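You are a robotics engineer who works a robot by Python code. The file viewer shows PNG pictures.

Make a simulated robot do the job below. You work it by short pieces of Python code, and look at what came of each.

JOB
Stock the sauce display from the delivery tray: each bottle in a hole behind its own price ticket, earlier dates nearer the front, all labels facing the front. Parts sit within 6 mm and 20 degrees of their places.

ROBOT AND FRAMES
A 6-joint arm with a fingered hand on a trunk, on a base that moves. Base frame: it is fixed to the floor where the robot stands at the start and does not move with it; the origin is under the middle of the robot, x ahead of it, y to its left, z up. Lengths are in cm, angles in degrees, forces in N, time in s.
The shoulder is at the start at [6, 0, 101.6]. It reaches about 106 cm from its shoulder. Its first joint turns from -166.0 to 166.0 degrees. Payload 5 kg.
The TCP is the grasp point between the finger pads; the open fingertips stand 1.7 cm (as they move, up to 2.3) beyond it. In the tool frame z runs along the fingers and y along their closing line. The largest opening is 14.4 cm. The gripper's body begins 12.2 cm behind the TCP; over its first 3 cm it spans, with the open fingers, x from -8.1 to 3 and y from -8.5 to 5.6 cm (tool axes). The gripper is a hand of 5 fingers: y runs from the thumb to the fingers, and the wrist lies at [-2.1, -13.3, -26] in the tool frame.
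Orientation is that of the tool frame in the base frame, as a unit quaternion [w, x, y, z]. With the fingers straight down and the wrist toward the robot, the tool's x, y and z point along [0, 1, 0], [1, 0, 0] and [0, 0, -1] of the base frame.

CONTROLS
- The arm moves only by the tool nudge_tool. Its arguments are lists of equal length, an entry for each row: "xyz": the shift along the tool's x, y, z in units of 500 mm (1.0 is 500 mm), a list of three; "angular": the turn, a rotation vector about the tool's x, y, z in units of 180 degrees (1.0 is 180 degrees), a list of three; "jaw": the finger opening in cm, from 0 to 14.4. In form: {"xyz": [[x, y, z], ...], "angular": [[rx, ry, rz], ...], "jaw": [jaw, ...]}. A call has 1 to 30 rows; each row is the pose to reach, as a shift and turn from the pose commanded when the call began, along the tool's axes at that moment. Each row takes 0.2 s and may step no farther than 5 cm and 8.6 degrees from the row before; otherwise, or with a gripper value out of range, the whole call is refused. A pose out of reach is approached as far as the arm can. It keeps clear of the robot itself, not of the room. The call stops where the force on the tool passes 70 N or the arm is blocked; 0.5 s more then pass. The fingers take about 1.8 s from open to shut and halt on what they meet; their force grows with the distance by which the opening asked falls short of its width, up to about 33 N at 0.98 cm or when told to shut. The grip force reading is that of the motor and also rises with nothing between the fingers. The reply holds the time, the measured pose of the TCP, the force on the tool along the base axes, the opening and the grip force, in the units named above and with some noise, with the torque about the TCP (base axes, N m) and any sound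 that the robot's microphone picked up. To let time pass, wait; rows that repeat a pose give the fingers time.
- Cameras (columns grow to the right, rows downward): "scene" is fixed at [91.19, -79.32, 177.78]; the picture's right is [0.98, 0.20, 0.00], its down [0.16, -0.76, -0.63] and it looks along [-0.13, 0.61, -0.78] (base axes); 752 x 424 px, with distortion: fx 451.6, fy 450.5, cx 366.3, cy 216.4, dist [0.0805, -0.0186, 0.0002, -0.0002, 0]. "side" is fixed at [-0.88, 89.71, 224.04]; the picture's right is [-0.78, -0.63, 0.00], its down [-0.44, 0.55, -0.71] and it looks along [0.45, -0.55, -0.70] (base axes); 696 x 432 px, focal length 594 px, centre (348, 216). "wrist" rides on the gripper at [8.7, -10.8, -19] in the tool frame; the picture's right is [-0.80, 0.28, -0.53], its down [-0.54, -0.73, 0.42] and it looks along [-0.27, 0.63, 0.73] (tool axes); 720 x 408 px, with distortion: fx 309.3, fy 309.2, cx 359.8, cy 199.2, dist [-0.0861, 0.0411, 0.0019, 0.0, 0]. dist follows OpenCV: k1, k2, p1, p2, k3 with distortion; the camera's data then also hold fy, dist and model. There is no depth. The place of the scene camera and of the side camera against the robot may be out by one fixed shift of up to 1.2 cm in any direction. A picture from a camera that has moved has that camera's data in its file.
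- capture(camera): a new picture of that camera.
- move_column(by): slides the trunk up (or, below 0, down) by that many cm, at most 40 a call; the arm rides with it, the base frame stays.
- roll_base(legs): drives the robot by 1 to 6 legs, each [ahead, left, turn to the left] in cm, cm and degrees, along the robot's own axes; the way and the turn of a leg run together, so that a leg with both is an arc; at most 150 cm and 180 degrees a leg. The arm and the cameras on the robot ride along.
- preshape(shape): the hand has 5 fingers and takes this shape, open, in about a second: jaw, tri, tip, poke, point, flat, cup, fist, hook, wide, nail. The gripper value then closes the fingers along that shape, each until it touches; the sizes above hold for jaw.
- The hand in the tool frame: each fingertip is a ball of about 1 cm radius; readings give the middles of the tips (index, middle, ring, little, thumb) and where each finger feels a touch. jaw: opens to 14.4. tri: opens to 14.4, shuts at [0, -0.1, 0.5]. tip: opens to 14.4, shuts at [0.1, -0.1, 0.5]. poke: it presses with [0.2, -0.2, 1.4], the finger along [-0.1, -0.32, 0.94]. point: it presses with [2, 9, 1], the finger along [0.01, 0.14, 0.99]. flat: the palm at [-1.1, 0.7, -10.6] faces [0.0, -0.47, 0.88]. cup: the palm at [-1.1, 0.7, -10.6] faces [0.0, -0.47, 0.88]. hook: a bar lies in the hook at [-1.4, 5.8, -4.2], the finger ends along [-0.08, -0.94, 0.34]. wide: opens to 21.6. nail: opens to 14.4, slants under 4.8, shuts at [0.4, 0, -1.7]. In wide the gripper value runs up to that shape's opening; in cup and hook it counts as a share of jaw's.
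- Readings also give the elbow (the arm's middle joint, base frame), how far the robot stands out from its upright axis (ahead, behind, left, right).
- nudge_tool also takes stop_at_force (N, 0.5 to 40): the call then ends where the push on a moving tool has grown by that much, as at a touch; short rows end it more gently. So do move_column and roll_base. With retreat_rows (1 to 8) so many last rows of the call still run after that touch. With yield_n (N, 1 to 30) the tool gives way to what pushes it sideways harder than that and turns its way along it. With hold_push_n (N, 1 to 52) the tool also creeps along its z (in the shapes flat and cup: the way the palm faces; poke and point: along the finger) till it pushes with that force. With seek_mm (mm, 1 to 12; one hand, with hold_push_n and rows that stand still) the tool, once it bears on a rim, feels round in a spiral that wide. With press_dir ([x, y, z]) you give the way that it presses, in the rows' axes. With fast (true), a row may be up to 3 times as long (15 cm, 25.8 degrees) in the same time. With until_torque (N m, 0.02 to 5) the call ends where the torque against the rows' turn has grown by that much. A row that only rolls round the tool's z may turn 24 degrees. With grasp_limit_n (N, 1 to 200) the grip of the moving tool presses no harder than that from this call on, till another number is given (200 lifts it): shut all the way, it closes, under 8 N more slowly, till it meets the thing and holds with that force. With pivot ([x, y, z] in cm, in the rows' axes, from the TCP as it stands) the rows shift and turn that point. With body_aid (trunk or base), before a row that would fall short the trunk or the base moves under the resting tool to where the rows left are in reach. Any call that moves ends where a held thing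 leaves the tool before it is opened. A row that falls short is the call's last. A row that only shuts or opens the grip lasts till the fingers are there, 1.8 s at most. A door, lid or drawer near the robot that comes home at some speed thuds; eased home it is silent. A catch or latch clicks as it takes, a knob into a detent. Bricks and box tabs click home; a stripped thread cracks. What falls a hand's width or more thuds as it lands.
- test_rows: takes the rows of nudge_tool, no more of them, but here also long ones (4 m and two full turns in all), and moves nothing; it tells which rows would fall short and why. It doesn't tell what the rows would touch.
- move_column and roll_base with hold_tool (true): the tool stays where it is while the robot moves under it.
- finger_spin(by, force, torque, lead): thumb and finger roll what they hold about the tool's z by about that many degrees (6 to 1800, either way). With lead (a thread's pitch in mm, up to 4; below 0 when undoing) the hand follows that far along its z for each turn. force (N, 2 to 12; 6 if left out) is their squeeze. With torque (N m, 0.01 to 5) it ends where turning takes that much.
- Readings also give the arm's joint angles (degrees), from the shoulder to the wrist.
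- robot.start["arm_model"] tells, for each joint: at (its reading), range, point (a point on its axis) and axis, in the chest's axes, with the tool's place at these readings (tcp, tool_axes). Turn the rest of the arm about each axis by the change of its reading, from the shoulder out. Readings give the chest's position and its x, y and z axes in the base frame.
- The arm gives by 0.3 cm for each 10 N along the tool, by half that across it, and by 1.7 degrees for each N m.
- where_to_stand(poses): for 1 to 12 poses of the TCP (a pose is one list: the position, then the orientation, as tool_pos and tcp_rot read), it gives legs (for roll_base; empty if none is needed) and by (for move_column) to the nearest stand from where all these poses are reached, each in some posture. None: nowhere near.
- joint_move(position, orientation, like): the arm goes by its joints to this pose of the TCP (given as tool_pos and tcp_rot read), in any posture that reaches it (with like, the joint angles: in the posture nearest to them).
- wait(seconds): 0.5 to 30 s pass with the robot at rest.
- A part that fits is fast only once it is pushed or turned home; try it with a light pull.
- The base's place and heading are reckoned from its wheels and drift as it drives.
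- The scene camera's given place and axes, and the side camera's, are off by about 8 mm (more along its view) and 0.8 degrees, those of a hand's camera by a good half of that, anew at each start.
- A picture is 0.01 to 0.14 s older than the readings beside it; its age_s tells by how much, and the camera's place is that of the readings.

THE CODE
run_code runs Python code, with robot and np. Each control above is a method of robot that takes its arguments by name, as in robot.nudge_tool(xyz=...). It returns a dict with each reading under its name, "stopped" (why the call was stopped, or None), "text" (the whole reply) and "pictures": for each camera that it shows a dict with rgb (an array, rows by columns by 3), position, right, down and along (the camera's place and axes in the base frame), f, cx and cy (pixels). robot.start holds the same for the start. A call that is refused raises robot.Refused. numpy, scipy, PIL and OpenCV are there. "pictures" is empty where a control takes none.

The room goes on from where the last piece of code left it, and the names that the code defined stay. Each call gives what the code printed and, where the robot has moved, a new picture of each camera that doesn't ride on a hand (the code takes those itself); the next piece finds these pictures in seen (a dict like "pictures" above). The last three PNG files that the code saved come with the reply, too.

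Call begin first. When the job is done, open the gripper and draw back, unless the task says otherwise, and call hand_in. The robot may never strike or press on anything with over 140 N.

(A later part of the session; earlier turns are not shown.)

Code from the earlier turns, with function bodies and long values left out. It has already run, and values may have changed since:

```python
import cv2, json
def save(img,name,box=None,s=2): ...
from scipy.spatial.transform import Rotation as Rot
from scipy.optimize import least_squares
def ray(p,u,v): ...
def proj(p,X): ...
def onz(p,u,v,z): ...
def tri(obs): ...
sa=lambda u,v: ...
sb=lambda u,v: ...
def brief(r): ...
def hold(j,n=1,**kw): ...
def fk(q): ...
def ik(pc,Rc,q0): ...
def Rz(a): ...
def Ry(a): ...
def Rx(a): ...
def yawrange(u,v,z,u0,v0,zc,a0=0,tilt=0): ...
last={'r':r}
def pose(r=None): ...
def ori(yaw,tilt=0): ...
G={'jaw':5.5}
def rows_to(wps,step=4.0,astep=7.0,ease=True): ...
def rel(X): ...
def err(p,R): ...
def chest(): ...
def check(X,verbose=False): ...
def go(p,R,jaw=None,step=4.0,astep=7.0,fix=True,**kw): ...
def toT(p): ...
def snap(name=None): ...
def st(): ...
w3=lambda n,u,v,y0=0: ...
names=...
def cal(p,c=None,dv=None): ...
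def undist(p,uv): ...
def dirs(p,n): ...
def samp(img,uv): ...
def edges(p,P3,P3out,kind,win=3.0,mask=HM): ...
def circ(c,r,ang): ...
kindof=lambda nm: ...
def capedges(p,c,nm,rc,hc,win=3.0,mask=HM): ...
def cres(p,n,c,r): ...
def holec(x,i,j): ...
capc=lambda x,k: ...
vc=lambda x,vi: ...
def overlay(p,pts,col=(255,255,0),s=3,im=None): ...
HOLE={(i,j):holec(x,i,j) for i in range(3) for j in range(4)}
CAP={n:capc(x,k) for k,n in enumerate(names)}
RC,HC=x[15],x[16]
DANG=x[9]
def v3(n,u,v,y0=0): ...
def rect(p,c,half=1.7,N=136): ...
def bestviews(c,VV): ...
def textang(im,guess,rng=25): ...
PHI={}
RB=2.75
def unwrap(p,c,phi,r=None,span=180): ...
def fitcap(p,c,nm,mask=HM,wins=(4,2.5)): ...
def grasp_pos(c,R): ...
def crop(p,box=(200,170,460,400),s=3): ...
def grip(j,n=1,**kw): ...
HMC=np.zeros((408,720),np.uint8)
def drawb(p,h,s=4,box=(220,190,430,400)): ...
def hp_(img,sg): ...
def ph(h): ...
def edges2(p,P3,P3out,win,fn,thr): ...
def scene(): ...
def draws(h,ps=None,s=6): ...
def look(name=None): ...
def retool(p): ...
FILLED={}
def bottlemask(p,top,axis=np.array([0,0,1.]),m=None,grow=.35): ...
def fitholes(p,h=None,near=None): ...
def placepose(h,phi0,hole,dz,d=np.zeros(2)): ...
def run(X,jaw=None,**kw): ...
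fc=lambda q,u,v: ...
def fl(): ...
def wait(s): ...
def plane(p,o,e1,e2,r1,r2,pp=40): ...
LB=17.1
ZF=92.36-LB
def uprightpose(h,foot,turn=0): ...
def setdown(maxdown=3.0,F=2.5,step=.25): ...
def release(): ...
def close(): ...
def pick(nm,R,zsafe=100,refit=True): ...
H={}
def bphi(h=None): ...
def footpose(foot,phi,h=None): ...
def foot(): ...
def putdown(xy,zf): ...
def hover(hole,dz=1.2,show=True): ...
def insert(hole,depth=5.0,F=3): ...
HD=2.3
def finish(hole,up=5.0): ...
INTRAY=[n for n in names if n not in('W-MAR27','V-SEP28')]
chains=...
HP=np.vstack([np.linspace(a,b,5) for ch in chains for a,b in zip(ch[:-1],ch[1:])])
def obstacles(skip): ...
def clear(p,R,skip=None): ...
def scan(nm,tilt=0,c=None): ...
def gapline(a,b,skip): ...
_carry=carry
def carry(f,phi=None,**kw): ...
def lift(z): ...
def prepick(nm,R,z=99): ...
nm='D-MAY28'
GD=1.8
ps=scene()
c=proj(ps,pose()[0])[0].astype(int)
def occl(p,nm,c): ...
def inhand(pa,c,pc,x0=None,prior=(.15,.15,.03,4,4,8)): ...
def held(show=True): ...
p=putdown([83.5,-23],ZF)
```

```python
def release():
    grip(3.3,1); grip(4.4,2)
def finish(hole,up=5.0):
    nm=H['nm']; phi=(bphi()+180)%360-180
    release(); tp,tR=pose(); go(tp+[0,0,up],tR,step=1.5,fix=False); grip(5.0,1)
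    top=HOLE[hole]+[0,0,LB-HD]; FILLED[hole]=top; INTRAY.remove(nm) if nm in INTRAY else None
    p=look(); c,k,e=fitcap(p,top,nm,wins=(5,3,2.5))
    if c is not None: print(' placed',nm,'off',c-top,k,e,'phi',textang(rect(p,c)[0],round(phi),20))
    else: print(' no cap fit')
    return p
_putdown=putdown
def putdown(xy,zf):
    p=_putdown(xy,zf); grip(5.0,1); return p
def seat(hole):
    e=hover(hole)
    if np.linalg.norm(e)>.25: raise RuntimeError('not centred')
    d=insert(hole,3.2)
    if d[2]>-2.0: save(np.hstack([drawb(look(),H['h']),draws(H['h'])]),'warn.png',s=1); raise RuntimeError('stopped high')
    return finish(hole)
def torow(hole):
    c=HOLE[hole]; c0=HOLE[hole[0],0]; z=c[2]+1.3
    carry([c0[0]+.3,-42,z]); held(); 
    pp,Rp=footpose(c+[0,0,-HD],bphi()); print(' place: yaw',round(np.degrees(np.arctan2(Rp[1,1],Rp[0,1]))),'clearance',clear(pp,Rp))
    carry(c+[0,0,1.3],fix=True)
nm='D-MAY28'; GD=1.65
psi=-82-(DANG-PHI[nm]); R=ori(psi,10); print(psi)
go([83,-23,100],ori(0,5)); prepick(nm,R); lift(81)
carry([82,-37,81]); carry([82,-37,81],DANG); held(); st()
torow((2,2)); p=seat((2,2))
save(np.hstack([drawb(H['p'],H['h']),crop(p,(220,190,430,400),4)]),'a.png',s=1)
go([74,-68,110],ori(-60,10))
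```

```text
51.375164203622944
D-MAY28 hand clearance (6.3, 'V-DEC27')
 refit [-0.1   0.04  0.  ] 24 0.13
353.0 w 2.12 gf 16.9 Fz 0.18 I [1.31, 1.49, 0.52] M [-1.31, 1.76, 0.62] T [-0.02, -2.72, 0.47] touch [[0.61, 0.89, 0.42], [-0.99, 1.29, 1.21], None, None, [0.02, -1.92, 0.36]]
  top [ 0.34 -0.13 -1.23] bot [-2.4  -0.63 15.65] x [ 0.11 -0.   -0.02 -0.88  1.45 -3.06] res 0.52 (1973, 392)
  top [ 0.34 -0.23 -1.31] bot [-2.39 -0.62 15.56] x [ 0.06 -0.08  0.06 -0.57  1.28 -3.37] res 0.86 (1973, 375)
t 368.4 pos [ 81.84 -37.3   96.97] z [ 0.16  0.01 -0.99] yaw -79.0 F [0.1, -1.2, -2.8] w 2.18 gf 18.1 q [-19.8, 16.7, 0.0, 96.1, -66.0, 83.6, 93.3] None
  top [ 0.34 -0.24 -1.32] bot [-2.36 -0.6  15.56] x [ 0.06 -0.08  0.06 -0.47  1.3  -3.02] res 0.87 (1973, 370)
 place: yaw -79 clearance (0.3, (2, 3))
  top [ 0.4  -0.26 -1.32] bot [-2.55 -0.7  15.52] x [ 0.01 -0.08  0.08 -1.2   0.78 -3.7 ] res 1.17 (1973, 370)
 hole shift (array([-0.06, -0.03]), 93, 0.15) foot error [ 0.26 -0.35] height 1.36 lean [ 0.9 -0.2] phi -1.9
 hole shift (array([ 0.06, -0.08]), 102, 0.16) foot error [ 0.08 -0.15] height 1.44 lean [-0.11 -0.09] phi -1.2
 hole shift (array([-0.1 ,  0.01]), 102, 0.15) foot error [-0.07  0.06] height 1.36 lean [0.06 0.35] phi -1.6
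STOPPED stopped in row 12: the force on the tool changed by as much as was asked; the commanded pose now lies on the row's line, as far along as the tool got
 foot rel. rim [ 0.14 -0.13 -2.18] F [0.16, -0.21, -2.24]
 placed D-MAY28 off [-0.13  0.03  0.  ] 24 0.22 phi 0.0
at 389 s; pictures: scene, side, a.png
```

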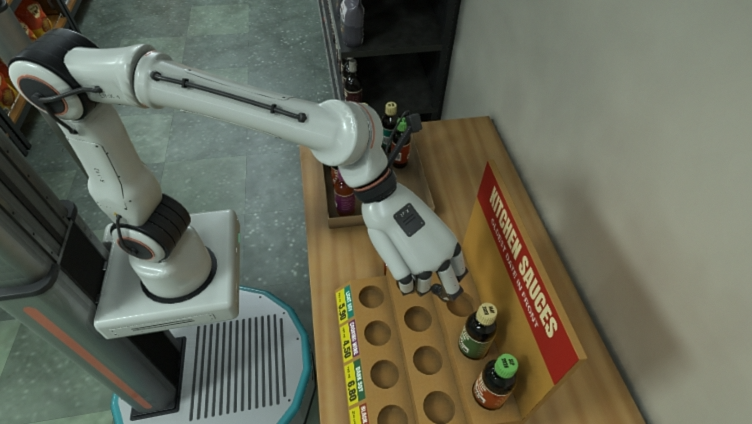

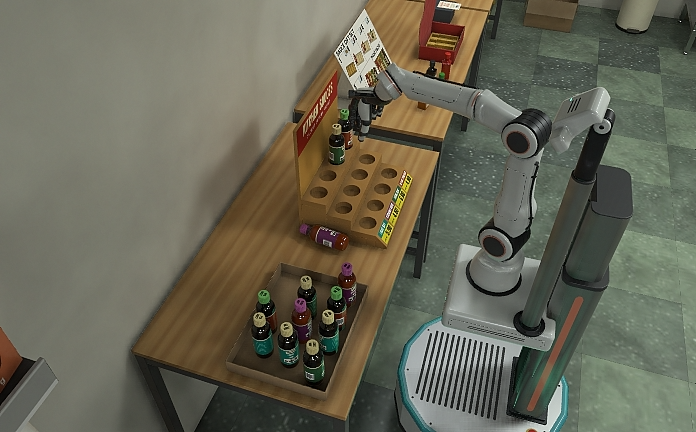

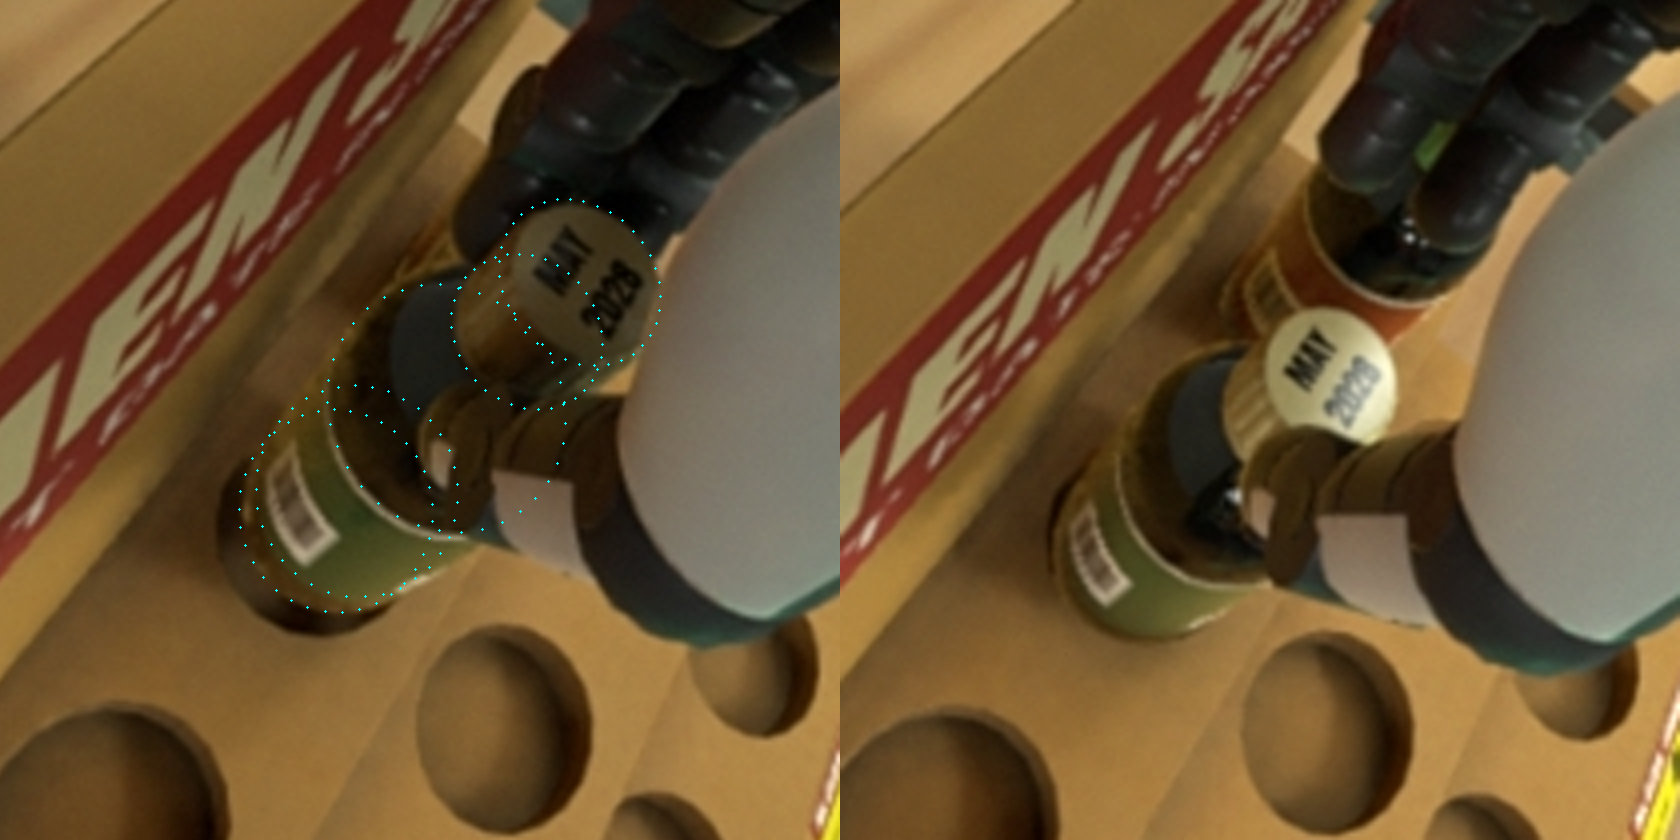

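```python
GD=1.8
scan('V-DEC27'); scan('place13',0,HOLE[1,3]+[0,0,LB-HD]); scan('W-NOV27'); scan('V-JUL27'); scan('D-APR27')
for y in (100,110,120,130):
    R=ori(y); print(y,check(rows_to([([75,-30,104],ori(0)),([84,-8,100],R),(grasp_pos(CAP['V-DEC27'],R),R)]),True))
```

```text
V-DEC27 {-90: 0.3, -80: -0.0, -70: 0.1, -60: 0.5, -50: 1.2, -40: 2.1, -30: 3.0, -20: 3.3, -10: 2.9, 0: 2.7, 10: 2.8, 20: 3.3, 30: 3.6, 40: 3.0, 50: 2.4, 60: 1.4, 70: 0.4, 80: -0.3, 90: -0.5, 100: -0.3, 110: -0.4, 120: -0.5, 130: 0.0}
place13 {-90: 4.8, -80: 4.1, -70: 3.4, -60: 2.4, -50: 1.3, -40: 0.3, -30: -0.5, -20: -1.1, -10: -1.1, 0: -1.1, 10: -1.1, 20: -0.6, 30: -0.0, 40: 0.5, 50: -0.6, 60: -1.1, 70: -0.7, 80: 0.0, 90: 0.5, 100: 1.1, 110: 1.8, 120: 2.6, 130: 2.6}
W-NOV27 {-90: 1.5, -80: 1.7, -70: 2.3, -60: 3.0, -50: 3.9, -40: 4.7, -30: 5.2, -20: 5.8, -10: 5.8, 0: 4.6, 10: 3.8, 20: 3.2, 30: 3.2, 40: 2.9, 50: 1.9, 60: 1.1, 70: 0.6, 80: 0.7, 90: 0.7, 100: 0.6, 110: 0.9, 120: 1.7, 130: 2.7}
V-JUL27 {-90: 0.6, -80: 0.6, -70: 0.9, -60: 1.7, -50: 2.6, -40: 1.6, -30: 0.9, -20: 0.7, -10: 1.0, 0: 0.7, 10: 0.8, 20: 1.4, 30: 1.7, 40: 1.8, 50: 1.6, 60: 0.7, 70: 0.1, 80: -0.1, 90: 0.3, 100: -0.1, 110: 0.0, 120: 0.7, 130: 1.6}
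D-APR27 {-90: 0.4, -80: 0.3, -70: 0.6, -60: 1.2, -50: 2.0, -40: 2.9, -30: 2.4, -20: 1.9, -10: 1.6, 0: 1.7, 10: 2.1, 20: 2.8, 30: 3.0, 40: 3.0, 50: 2.2, 60: 1.1, 70: 0.2, 80: -0.2, 90: -0.2, 100: -0.1, 110: -0.3, 120: -0.0, 130: 0.7}
ik err 0.0 jump 11 min [ -19.  -12.    0.   46.  -34.   43. -117.] max [ 22.  47.   0. 114.  17. 101.  33.]
100 True
ik err 0.0 jump 11 min [ -19.  -12.    0.   31.  -34.   43. -128.] max [ 22.  54.   0. 114.  17. 116.  33.]
110 True
ik err 0.8 jump 18 min [ -19.  -12.    0.   12.  -34.   43. -141.] max [ 22.  67.   0. 114.  17. 134.  33.]
120 False
ik err 2.35 jump 18 min [ -20.  -12.    0.   12.  -34.   43. -154.] max [ 22.  72.   0. 114.  17. 141.  33.]
130 False
at 389 s; pictures: none, as the robot has not moved
```

```python
nm='V-DEC27'
go([72,-42,108],ori(-20)); go([80,-16,101],ori(25))
prepick(nm,ori(28)); lift(ZF+1.3); carry([84,-23,ZF+1.3]); carry([84,-23,ZF+1.3],bphi()-72); held()
p=putdown([84,-23],ZF)
psi=-70-(DANG-PHI[nm]); R=ori(psi); print(psi)
prepick(nm,R); lift(81)
carry([81,-37,81]); carry([78,-37,83],DANG); held(); st()
torow((1,3)); p=seat((1,3))
save(np.hstack([drawb(H['p'],H['h']),crop(p,(220,190,430,400),4)]),'a.png',s=1)
go([68,-72,108],ori(-60))
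```

```text
V-DEC27 hand clearance (3.7, 'L-FEB27')
 refit [-0.04  0.01  0.  ] 27 0.12
404.3 w 2.27 gf 18.2 Fz 0.16 I [1.33, 2.0, 0.59] M [-1.25, 2.05, 0.48] T [-0.01, -2.41, 0.43] touch [[0.86, 1.27, 0.53], [-0.72, 1.56, 1.26], None, None, [0.01, -1.57, 0.41]]
  top [ 0.15 -0.1  -1.63] bot [ 0.3  -0.53 15.47] x [ 0.02 -0.01  0.15 -0.41  1.92  0.35] res 0.63 (2317, 300)
  top [ 0.18 -0.12 -1.65] bot [ 0.42 -0.53 15.44] x [-0.02  0.02  0.17 -0.11  1.95  0.59] res 0.65 (2325, 285)
STOPPED stopped in row 4: the force on the tool changed by as much as was asked; the commanded pose now lies on the row's line, as far along as the tool got
 down: foot [ 84.   -23.13  75.49] F [0.04, -0.06, -1.82]
 stands at [ 84.26 -22.82  92.36] 14 0.17 phi 101.74101658523567 expected 104.2
33.236595379076434
V-DEC27 hand clearance (7.2, 'D-APR27')
 refit [-0.16 -0.08  0.  ] 16 0.13
431.7 w 1.97 gf 17.8 Fz -0.16 I [1.19, 1.53, 0.51] M [-1.3, 1.85, 0.47] T [-0.1, -2.61, 0.44] touch [[0.8, 0.93, 0.63], [-0.91, 1.12, 0.51], None, None, [-0.21, -1.9, 0.38]]
  top [-0.2 -0.2 -1.1] bot [-0.28 -0.35 16.  ] x [-0.   -0.04  0.06 -0.45  0.03  1.46] res 0.45 (2306, 311)
  top [-0.17 -0.26 -1.09] bot [ 0.01 -0.43 16.01] x [-0.08 -0.02  0.06  0.26  0.59  2.36] res 0.91 (2305, 318)
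t 444.1 pos [ 78.24 -37.28  98.96] z [ 0.01 -0.01 -1.  ] yaw -71.4 F [0.6, 0.0, -2.9] w 1.78 gf 17.7 q [-20.2, 13.3, 0.0, 96.5, -65.5, 89.1, 77.5] None
  top [-0.16 -0.25 -1.09] bot [-0.06 -0.47 16.01] x [-0.08 -0.02  0.06 -0.05  0.6   1.38] res 0.98 (2317, 324)
 place: yaw -71 clearance (3.3, (2, 3))
  top [-0.16 -0.27 -1.08] bot [-0.06 -0.48 16.02] x [-0.09 -0.03  0.05 -0.03  0.58  2.33] res 1.02 (2320, 325)
 hole shift (array([-0.19, -0.11]), 91, 0.17) foot error [ 0.06 -0.23] height 1.29 lean [0.13 0.18] phi -0.4
 hole shift (array([-0.25, -0.18]), 90, 0.13) foot error [ 0.06 -0.14] height 1.17 lean [ 0.22 -0.15] phi -1.8
 hole shift (array([-0.01, -0.14]), 92, 0.12) foot error [-0.03 -0.03] height 1.33 lean [-0.38 -0.13] phi -1.2
STOPPED stopped in row 13: the force on the tool changed by as much as was asked; the commanded pose now lies on the row's line, as far along as the tool got
 foot rel. rim [ 0.04 -0.15 -2.37] F [0.15, 0.26, -2.35]
 placed V-DEC27 off [ 0.05 -0.11  0.  ] 20 0.29 phi -10.0
at 466 s; pictures: scene, side, a.png
```

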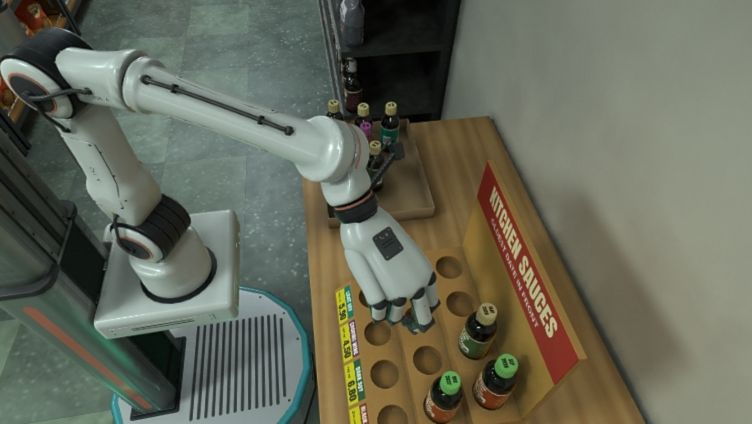

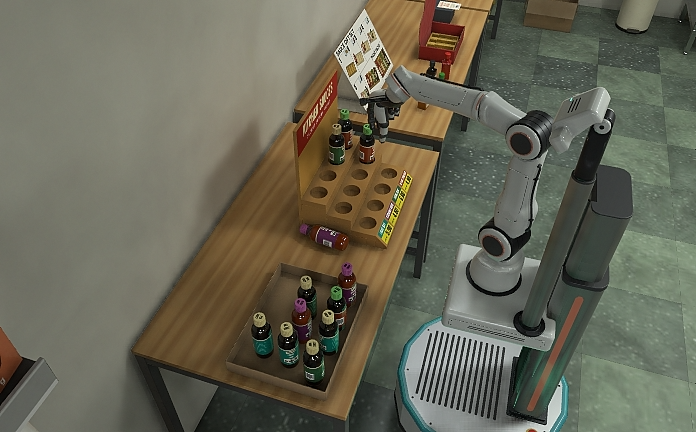

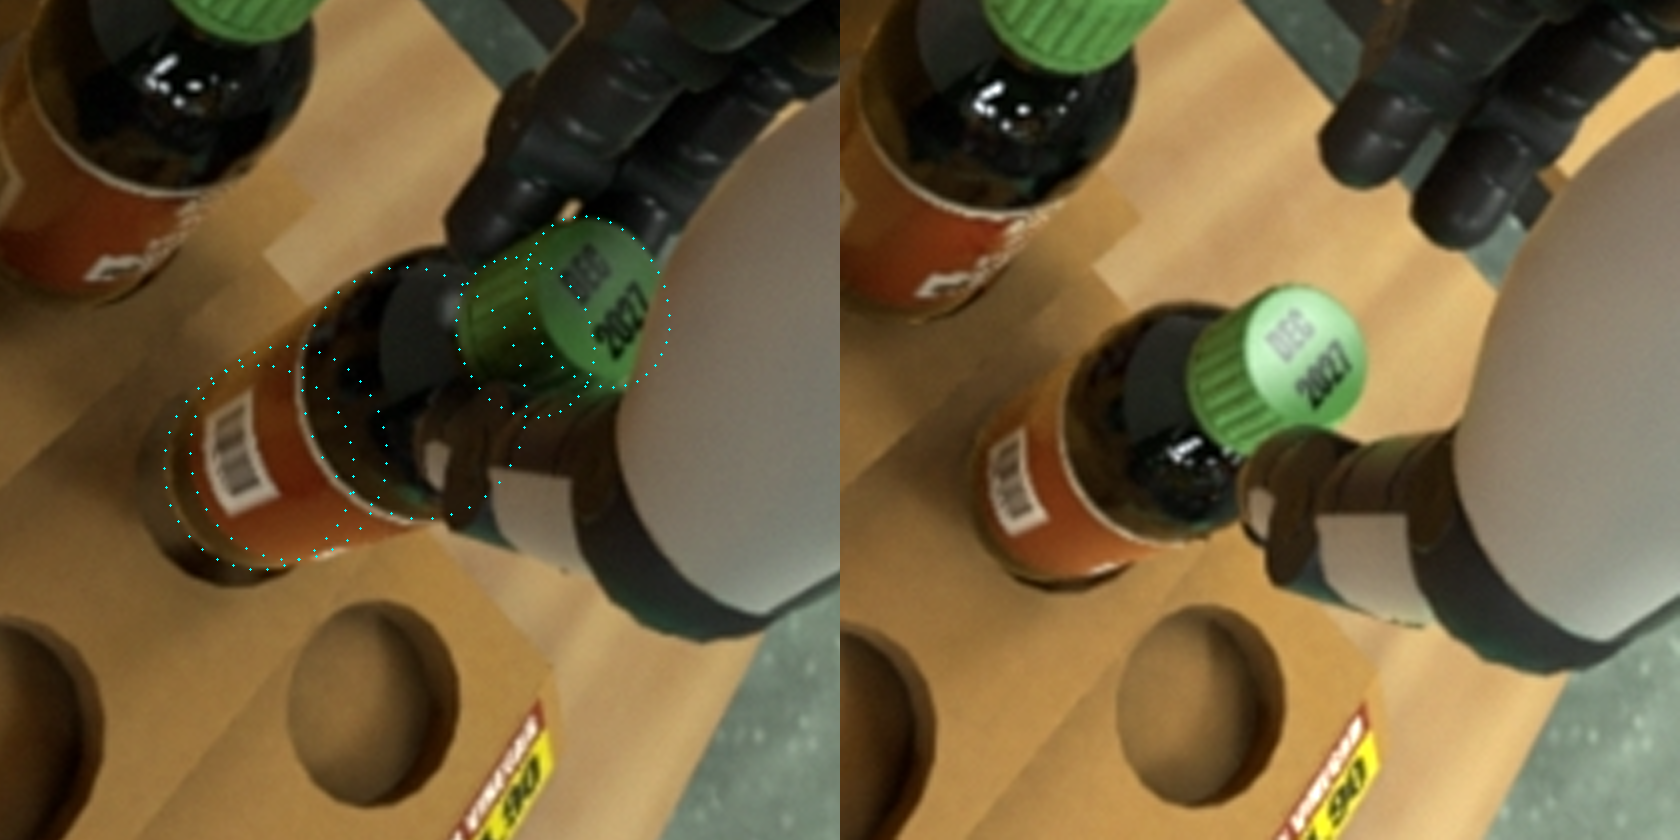

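```python
scan('p11',0,HOLE[1,1]+[0,0,LB-HD]); scan('p03',0,HOLE[0,3]+[0,0,LB-HD])
nm='W-NOV27'; GD=1.75
go([66,-45,106],ori(-25)); prepick(nm,ori(-15)); lift(81)
carry([66,-37,81],DANG); torow((1,1)); p=seat((1,1)); ims=[crop(p,(220,190,430,400),4)]
nm='V-JUL27'
go([66,-55,107],ori(0)); go([64,-24,102],ori(5)); scan(nm); prepick(nm,ori(5)); lift(ZF+1.3)
carry([65,-24.5,ZF+1.3]); carry([65,-24.5,81.3]); carry([66,-37,81.5],DANG); torow((0,3)); p=seat((0,3)); ims.append(crop(p,(220,190,430,400),4))
save(np.hstack(ims),'a.png',s=1)
tp,tR=pose(); go([62,-76,106],tR)
```

```text
p11 {-90: 3.6, -80: 2.7, -70: 2.1, -60: 2.0, -50: 2.2, -40: 2.0, -30: 2.2, -20: 2.8, -10: 3.7, 0: 3.1, 10: 2.6, 20: 2.7, 30: 3.3, 40: 4.1, 50: 4.6, 60: 5.1, 70: 5.7, 80: 6.3, 90: 5.4, 100: 4.6, 110: 3.9, 120: 3.4, 130: 3.1}
p03 {-90: 4.8, -80: 4.1, -70: 3.4, -60: 2.4, -50: 1.3, -40: 0.3, -30: -0.5, -20: -1.1, -10: -1.1, 0: -1.1, 10: -1.1, 20: -0.6, 30: -0.0, 40: 0.5, 50: -0.6, 60: -1.1, 70: -0.7, 80: 0.0, 90: 0.5, 100: 1.1, 110: 1.8, 120: 2.6, 130: 2.6}
W-NOV27 hand clearance (6.0, 'V-JUL27')
 refit [0.   0.02 0.  ] 16 0.16
481.8 w 1.83 gf 13.0 Fz -0.08 I [1.31, 1.43, 0.6] M [-1.25, 1.55, 0.59] T [-0.03, -2.81, 0.5] touch [[0.84, 0.85, 0.57], [-0.69, 1.13, 1.01], None, None, [0.14, -2.04, 0.42]]
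  top [ 0.1  -0.33 -1.31] bot [ 0.21 -0.65 15.79] x [-0.01  0.01  0.04  0.71  1.22  0.67] res 0.62 (2338, 356)
  top [ 0.03 -0.41 -1.28] bot [ 0.29 -0.58 15.82] x [-0.09 -0.03  0.    1.08  0.59  0.89] res 0.7 (2339, 356)
 place: yaw -4 clearance (3.3, (2, 2))
  top [ 0.03 -0.42 -1.29] bot [ 0.35 -0.59 15.8 ] x [-0.1  -0.02  0.02  1.25  0.54  0.67] res 0.74 (2339, 345)
 hole shift (array([0.01, 0.01]), 234, 0.14) foot error [ 0.19 -0.16] height 1.31 lean [ 0.04 -0.02] phi -1.4
 hole shift (array([ 0.02, -0.07]), 236, 0.14) foot error [0.01 0.07] height 1.26 lean [0.13 0.17] phi -1.4
STOPPED stopped in row 12: the force on the tool changed by as much as was asked; the commanded pose now lies on the row's line, as far along as the tool got
 foot rel. rim [ 0.03  0.03 -2.22] F [-0.36, -0.09, -1.77]
 placed W-NOV27 off [-0.08  0.05  0.  ] 15 0.12 phi 0.0
V-JUL27 {-90: 0.6, -80: 0.8, -70: 1.3, -60: 2.0, -50: 2.6, -40: 1.6, -30: 1.0, -20: 0.8, -10: 1.0, 0: 0.8, 10: 0.9, 20: 1.5, 30: 1.7, 40: 1.8, 50: 1.7, 60: 0.8, 70: 0.1, 80: -0.0, 90: 0.3, 100: -0.1, 110: 0.1, 120: 0.7, 130: 1.6}
V-JUL27 hand clearance (0.8, 'D-APR27')
 refit [ 0.14 -0.09  0.  ] 28 0.1
522.7 w 1.64 gf 12.4 Fz 1.57 I [1.21, 1.66, 0.64] M [-1.13, 1.6, 0.62] T [-0.08, -2.82, 0.58] touch [[0.87, 0.97, 0.61], [-0.68, 1.11, 0.96], None, None, [0.12, -2.07, 0.48]]
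  top [ 0.11 -0.18 -1.34] bot [ 0.4  -0.52 15.75] x [-0.08  0.01 -0.06  1.08  0.9   1.57] res 0.86 (2319, 327)
  top [ 0.05 -0.15 -1.34] bot [ 0.28 -0.56 15.75] x [-0.04 -0.06 -0.05  0.87  1.12  2.46] res 1.15 (2321, 324)
 place: yaw -67 clearance (3.1, (1, 3))
  top [ 0.12 -0.18 -1.38] bot [ 0.29 -0.54 15.72] x [-0.08  0.   -0.02  0.69  0.92  1.62] res 1.11 (2313, 317)
 hole shift (array([-0.06, -0.12]), 98, 0.15) foot error [-0.04 -0.25] height 1.41 lean [0.14 0.25] phi -1.4
 hole shift (array([-0.07, -0.16]), 102, 0.15) foot error [-0.09  0.01] height 1.1 lean [-0.34 -0.19] phi -1.4
STOPPED stopped in row 12: the force on the tool changed by as much as was asked; the commanded pose now lies on the row's line, as far along as the tool got
 foot rel. rim [-0.09 -0.14 -2.31] F [0.1, 0.27, -2.12]
 placed V-JUL27 off [-0.22  0.17  0.  ] 20 0.25 phi 0.0
at 553 s; pictures: scene, side, a.png
```

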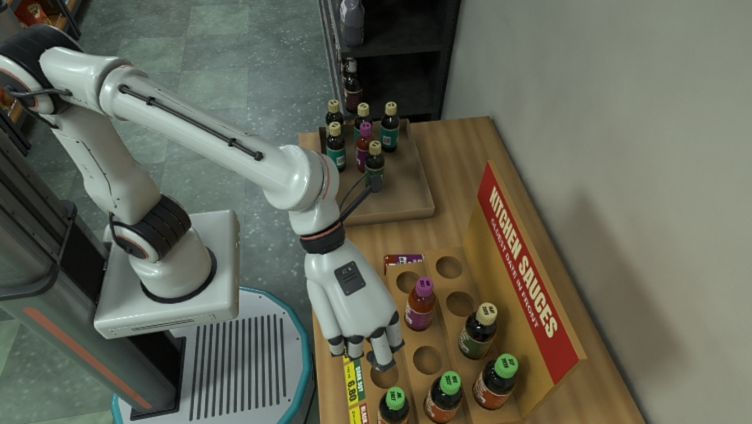

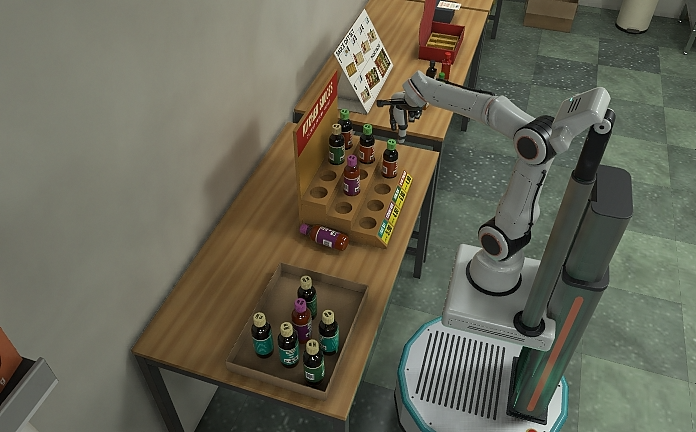

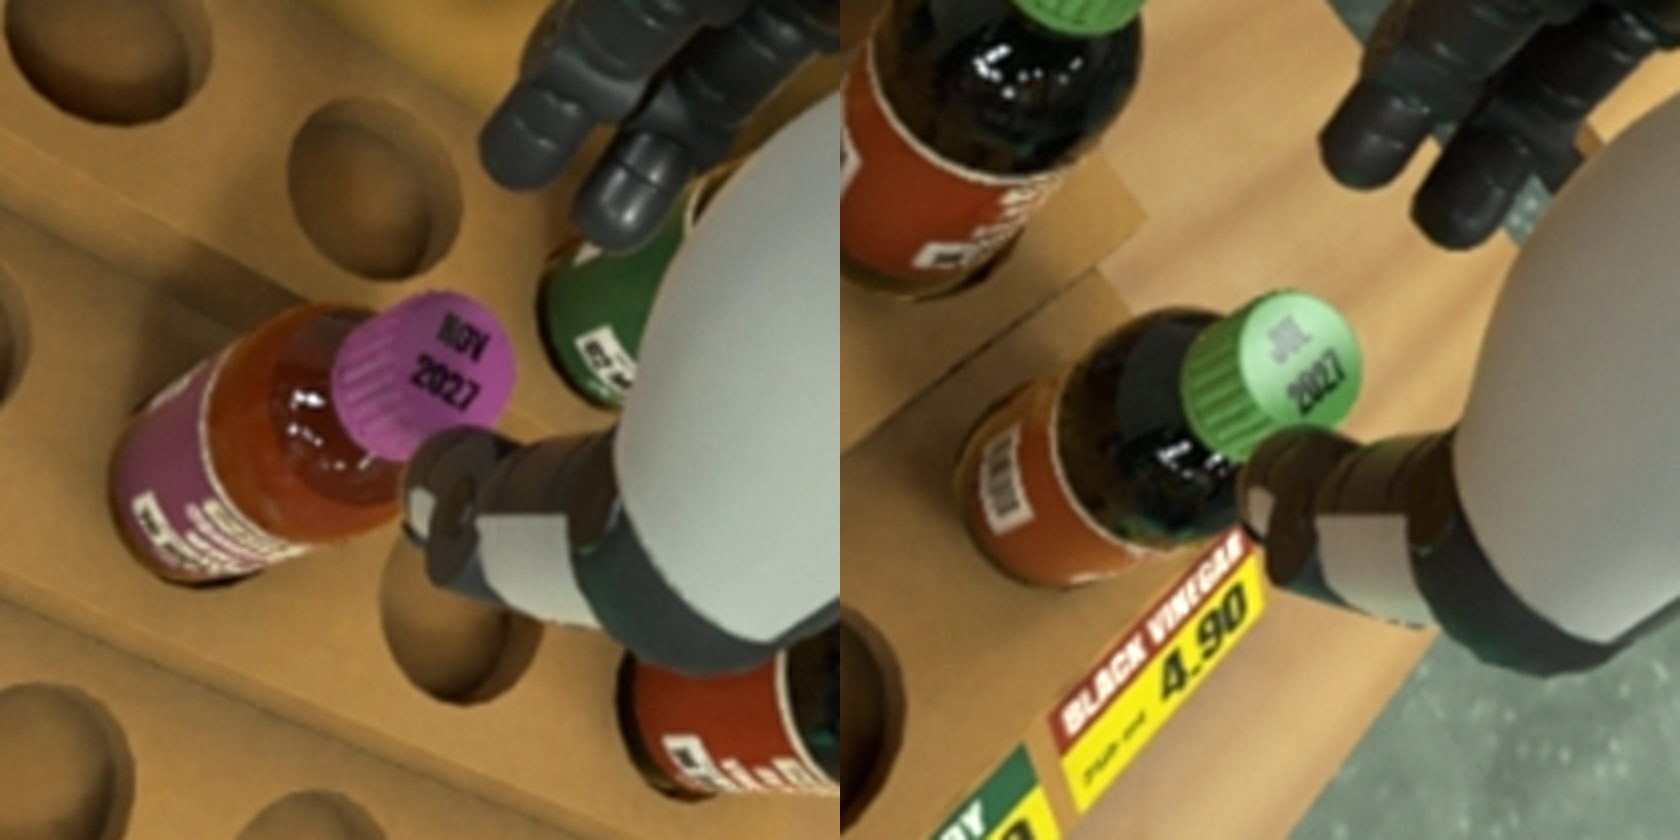

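```python
go([66,-55,108],ori(-50)); go([72,-42,104],ori(-50)); g1=look()
go([74,-44,100],ori(-80)); g2=look()
go([74,-48,98],ori(0)) if False else None
r=robot.preshape(shape='point'); last['r']=r; print(r['text']); G['jaw']=r['grip_width']
g3=look()
def top(p,z,u=(62,96),v=(-56,-28),pp=30):
    im=plane(p,[u[1],v[1],z],[0,-1,0],[-1,0,0],(0,v[1]-v[0]),(0,u[1]-u[0]),pp); return im
save(np.hstack([top(g1,77.75),top(g2,77.75)]),'a.png',s=1)
ps=scene(); c=proj(ps,pose()[0])[0].astype(int)
save(np.hstack([cv2.resize(ps['rgb'][c[1]-80:c[1]+56,c[0]-70:c[0]+50],None,fx=6,fy=6,interpolation=cv2.INTER_CUBIC),cv2.resize(g3['rgb'][:,:560],None,fx=2,fy=2)]),'b.png',s=1)
```

```text
t: 563.4
tool_pos: [84.93, -14.96, 99.95]
tcp_rot: [-0.001, 0.965, 0.264, -0.002]
wrist_force: [1.1, 0.3, 0.8]
ft_torque: [-0.02, 0.05, 0.03]
grip_width: 0.0
gripper_force: 0.1
shape: point
fingertips: [[1.9, 9.24, -0.08], [-1.39, -1.05, -7.45], [-3.5, -1.59, -8.32], [-5.13, -1.42, -8.74], [2.7, 4.61, -3.67]]
joint angles: [-13.8, 7.2, 0.0, 102.4, -65.0, 91.5, 77.7]
elbow: [43.15, -27.21, 136.2]
trunk travel left (down, up): [-42.5, 16.5]
robot x, y, heading: [30.85, -33.75, 20.5]
stands out: [65.6, 31.9, 31.9, 31.9]
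chest position: [30.93, -33.99, 101.62]
chest axes: [[0.936, 0.3519, -0.0008], [-0.3519, 0.936, -0.0006], [0.0006, 0.0009, 1.0]]
at 563 s; pictures: scene, side, a.png, b.png
```

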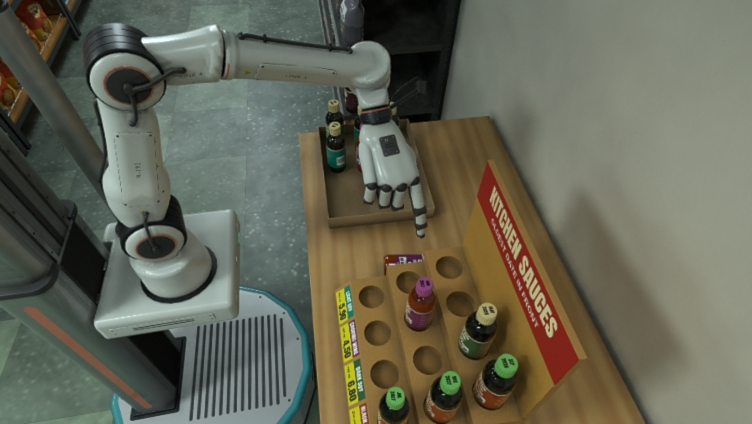

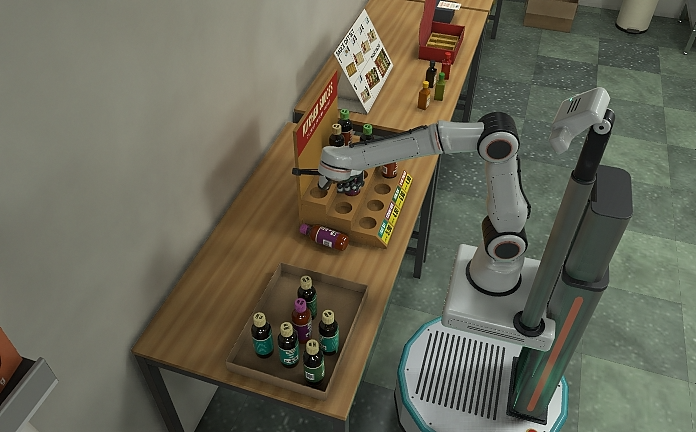

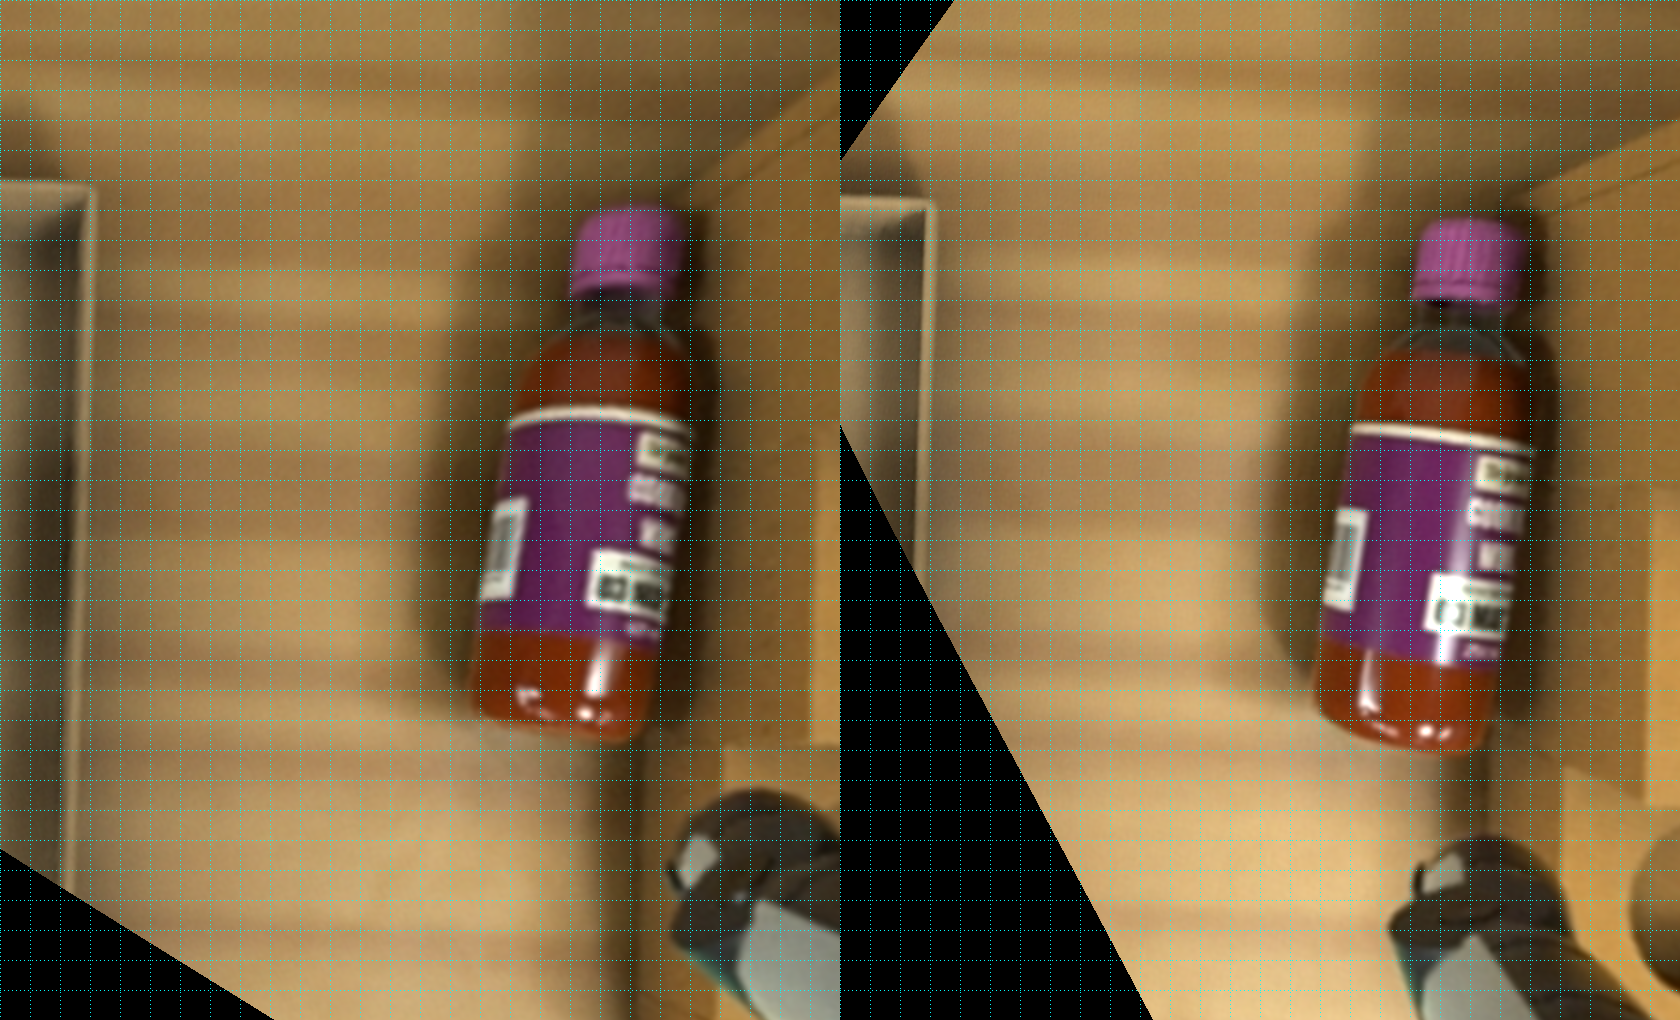

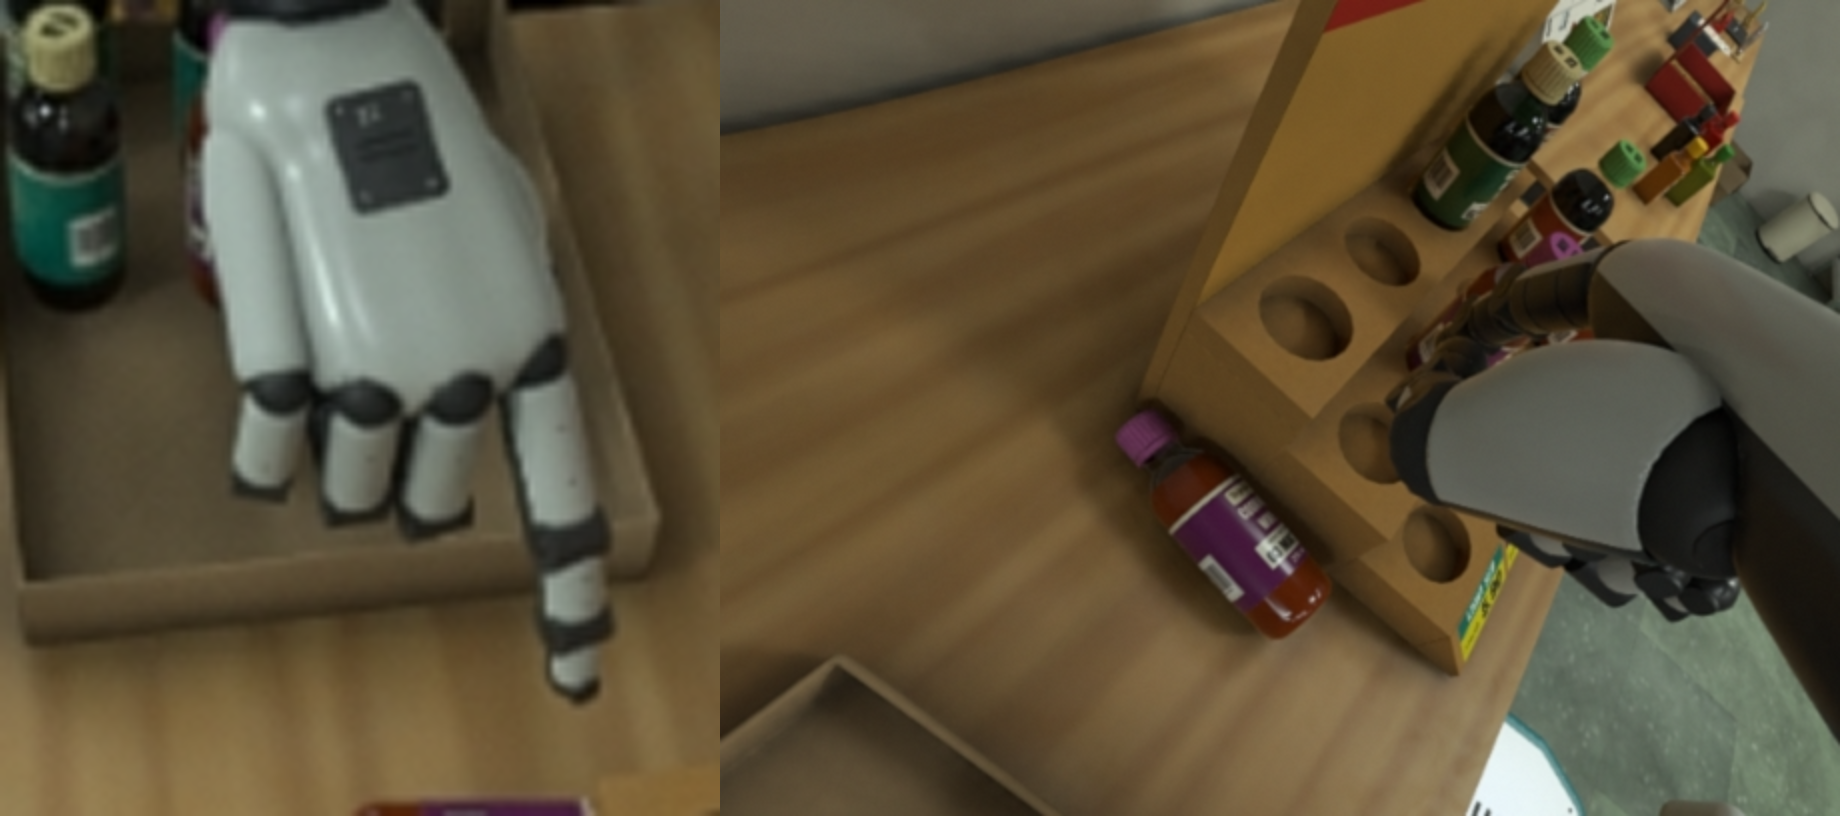

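```python
TIP=np.array([1.92,9.2,0.0]); Rf=ori(-91.5)@Rx(-6)
def tipgo(X,**kw): return go(np.array(X)-Rf@TIP,Rf,**kw)
def tip():
    tp,tR=pose(); return tp+tR@np.array(last['r']['fingertips'][0])
tipgo([77.5,-48,94],step=3); tipgo([77.5,-49.5,86],step=1.5); print(tip()); st()
r=tipgo([77.5,-49.7,81.3],step=.6,stop_at_force=2.5,fix=False); print(tip(),r['stopped'],r['wrist_force'])
if not r['stopped']:
    r=tipgo([77.7,-48.4,79.6],step=.25,stop_at_force=5,fix=False); print(tip(),r['stopped'],r['wrist_force'])
    if not r['stopped']:
        r=tipgo([77.9,-46.6,79.3],step=.25,stop_at_force=5,fix=False); print(tip(),r['stopped'],r['wrist_force'])
wait(1); g1=look(); save(top(g1,77.75),'a.png',s=1)
```

```text
[ 77.45 -49.14  86.14]
t 568.3 pos [ 75.8  -40.21  85.15] z [-0.   -0.11 -0.99] yaw -91.7 F [0.4, 0.1, -0.8] w 0.0 gf 0.0 q [-20.1, 26.9, 0.0, 100.2, -67.8, 90.8, 103.3] None
STOPPED stopped in row 12: the force on the tool changed by as much as was asked; the commanded pose now lies on the row's line, as far along as the tool got
[ 77.56 -49.6   81.51] stopped in row 12: the force on the tool changed by as much as was asked; the commanded pose now lies on the row's line, as far along as the tool got [0.9, -0.3, 1.9]
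at 572 s; pictures: scene, side, a.png
```

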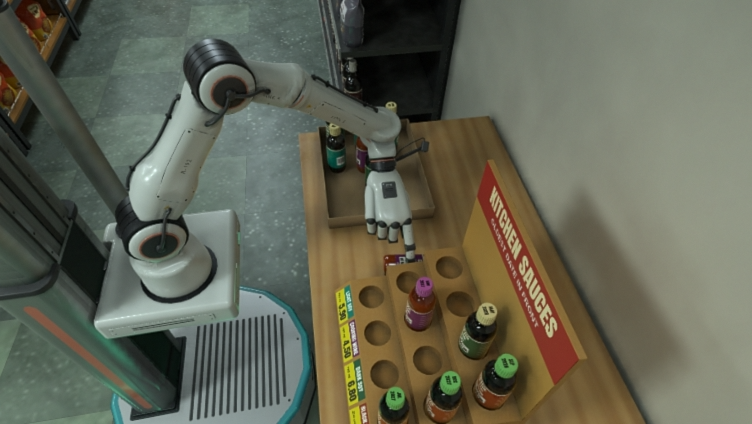

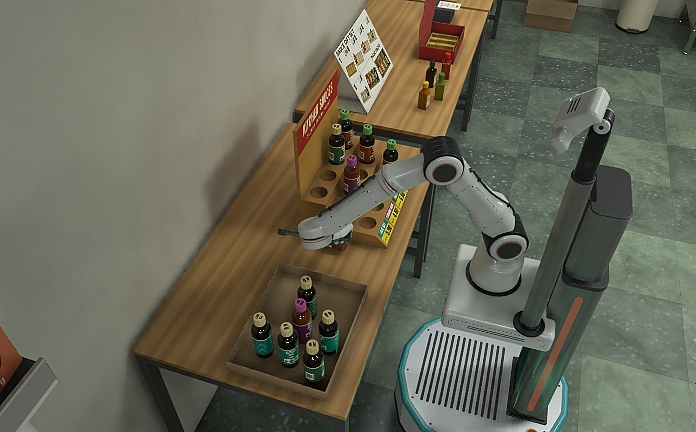

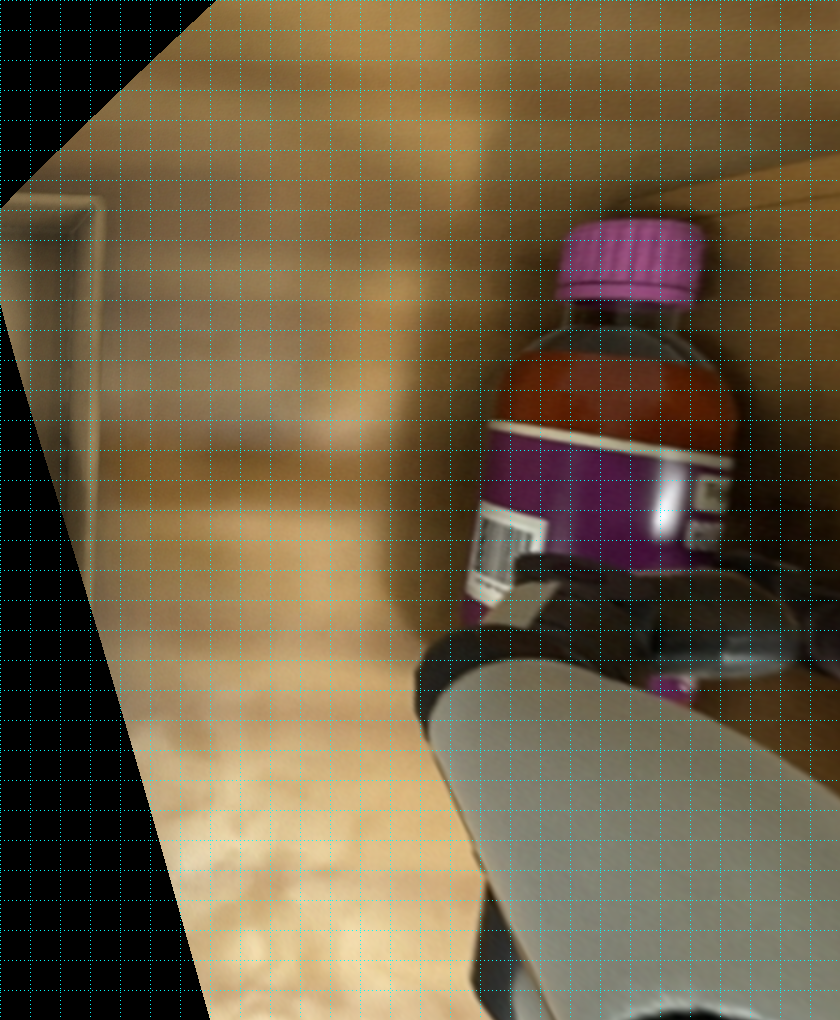

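```python
r=wait(.5); print(r['text'])
```

```text
t: 572.9
tool_pos: [85.28, -10.87, 80.73]
tcp_rot: [0.052, 0.984, 0.171, 0.008]
wrist_force: [0.4, -1.3, 2.3]
mean force: [0.65, -1.21, 2.88]
ft_torque: [-0.17, -0.07, 0.03]
grip_width: 13.64
gripper_force: 0.0
shape: point
fingertips: [[2.05, 8.91, 0.01], [-1.37, -0.98, -8.18], [-3.52, -1.33, -8.91], [-5.12, -1.4, -9.55], [2.46, 4.47, -3.76]]
touch: [[1.89, 8.31, 0.54], -, -, -, -]
joint angles: [-19.9, 30.7, 0.0, 101.6, -66.9, 85.2, 108.7]
elbow: [52.79, -18.16, 130.32]
trunk travel left (down, up): [-42.5, 16.5]
robot x, y, heading: [30.86, -33.75, 20.5]
stands out: [69.9, 31.9, 31.9, 31.9]
chest position: [30.89, -33.94, 101.6]
chest axes: [[0.9361, 0.3518, -0.0011], [-0.3518, 0.9361, -0.0007], [0.0007, 0.0011, 1.0]]
at 573 s; pictures: scene, side
```

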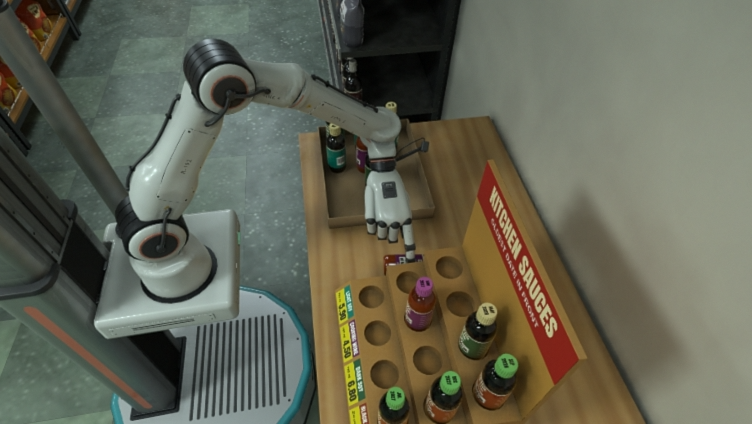

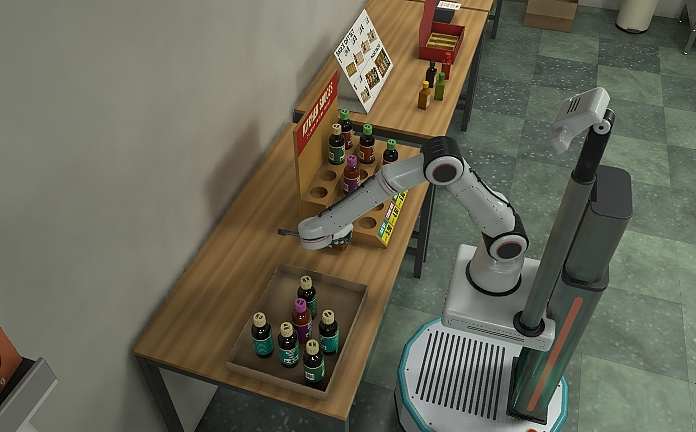

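```python
tp,tR=pose(); X=rows_to([(tp+[.5,4.0,.2],tR)],.2,5,ease=False)
r=run(X,hold_push_n=2); print(r['text']); print(tip())
tp,tR=pose(); go(tp+[0,0,4],tR,step=.8,fix=False); wait(1); g1=look(); save(top(g1,77.75),'a.png',s=1)
```

```text
t: 577.4
tool_pos: [84.31, -6.87, 81.41]
tcp_rot: [0.054, 0.984, 0.171, 0.01]
wrist_force: [0.7, 0.1, 3.6]
ft_torque: [-0.27, -0.13, 0.03]
grip_width: 0.01
gripper_force: 0.1
shape: point
fingertips: [[2.05, 8.91, 0.01], [-1.37, -0.98, -8.18], [-3.52, -1.33, -8.91], [-5.12, -1.4, -9.55], [2.46, 4.47, -3.76]]
touch: [[2.0, 8.77, 0.78], -, -, -, -]
joint angles: [-23.7, 32.8, 0.0, 97.3, -66.7, 89.9, 107.5]
elbow: [52.34, -16.48, 129.0]
joints allow a turn about the tool's z of: [110.0, -90.0]
trunk travel left (down, up): [-42.5, 16.5]
robot x, y, heading: [30.86, -33.75, 20.5]
stands out: [70.3, 31.9, 31.9, 31.9]
chest position: [30.88, -33.92, 101.6]
chest axes: [[0.9361, 0.3518, -0.0011], [-0.3518, 0.9361, -0.0009], [0.0007, 0.0013, 1.0]]
[ 78.26 -45.26  82.38]
at 580 s; pictures: scene, side, a.png
```

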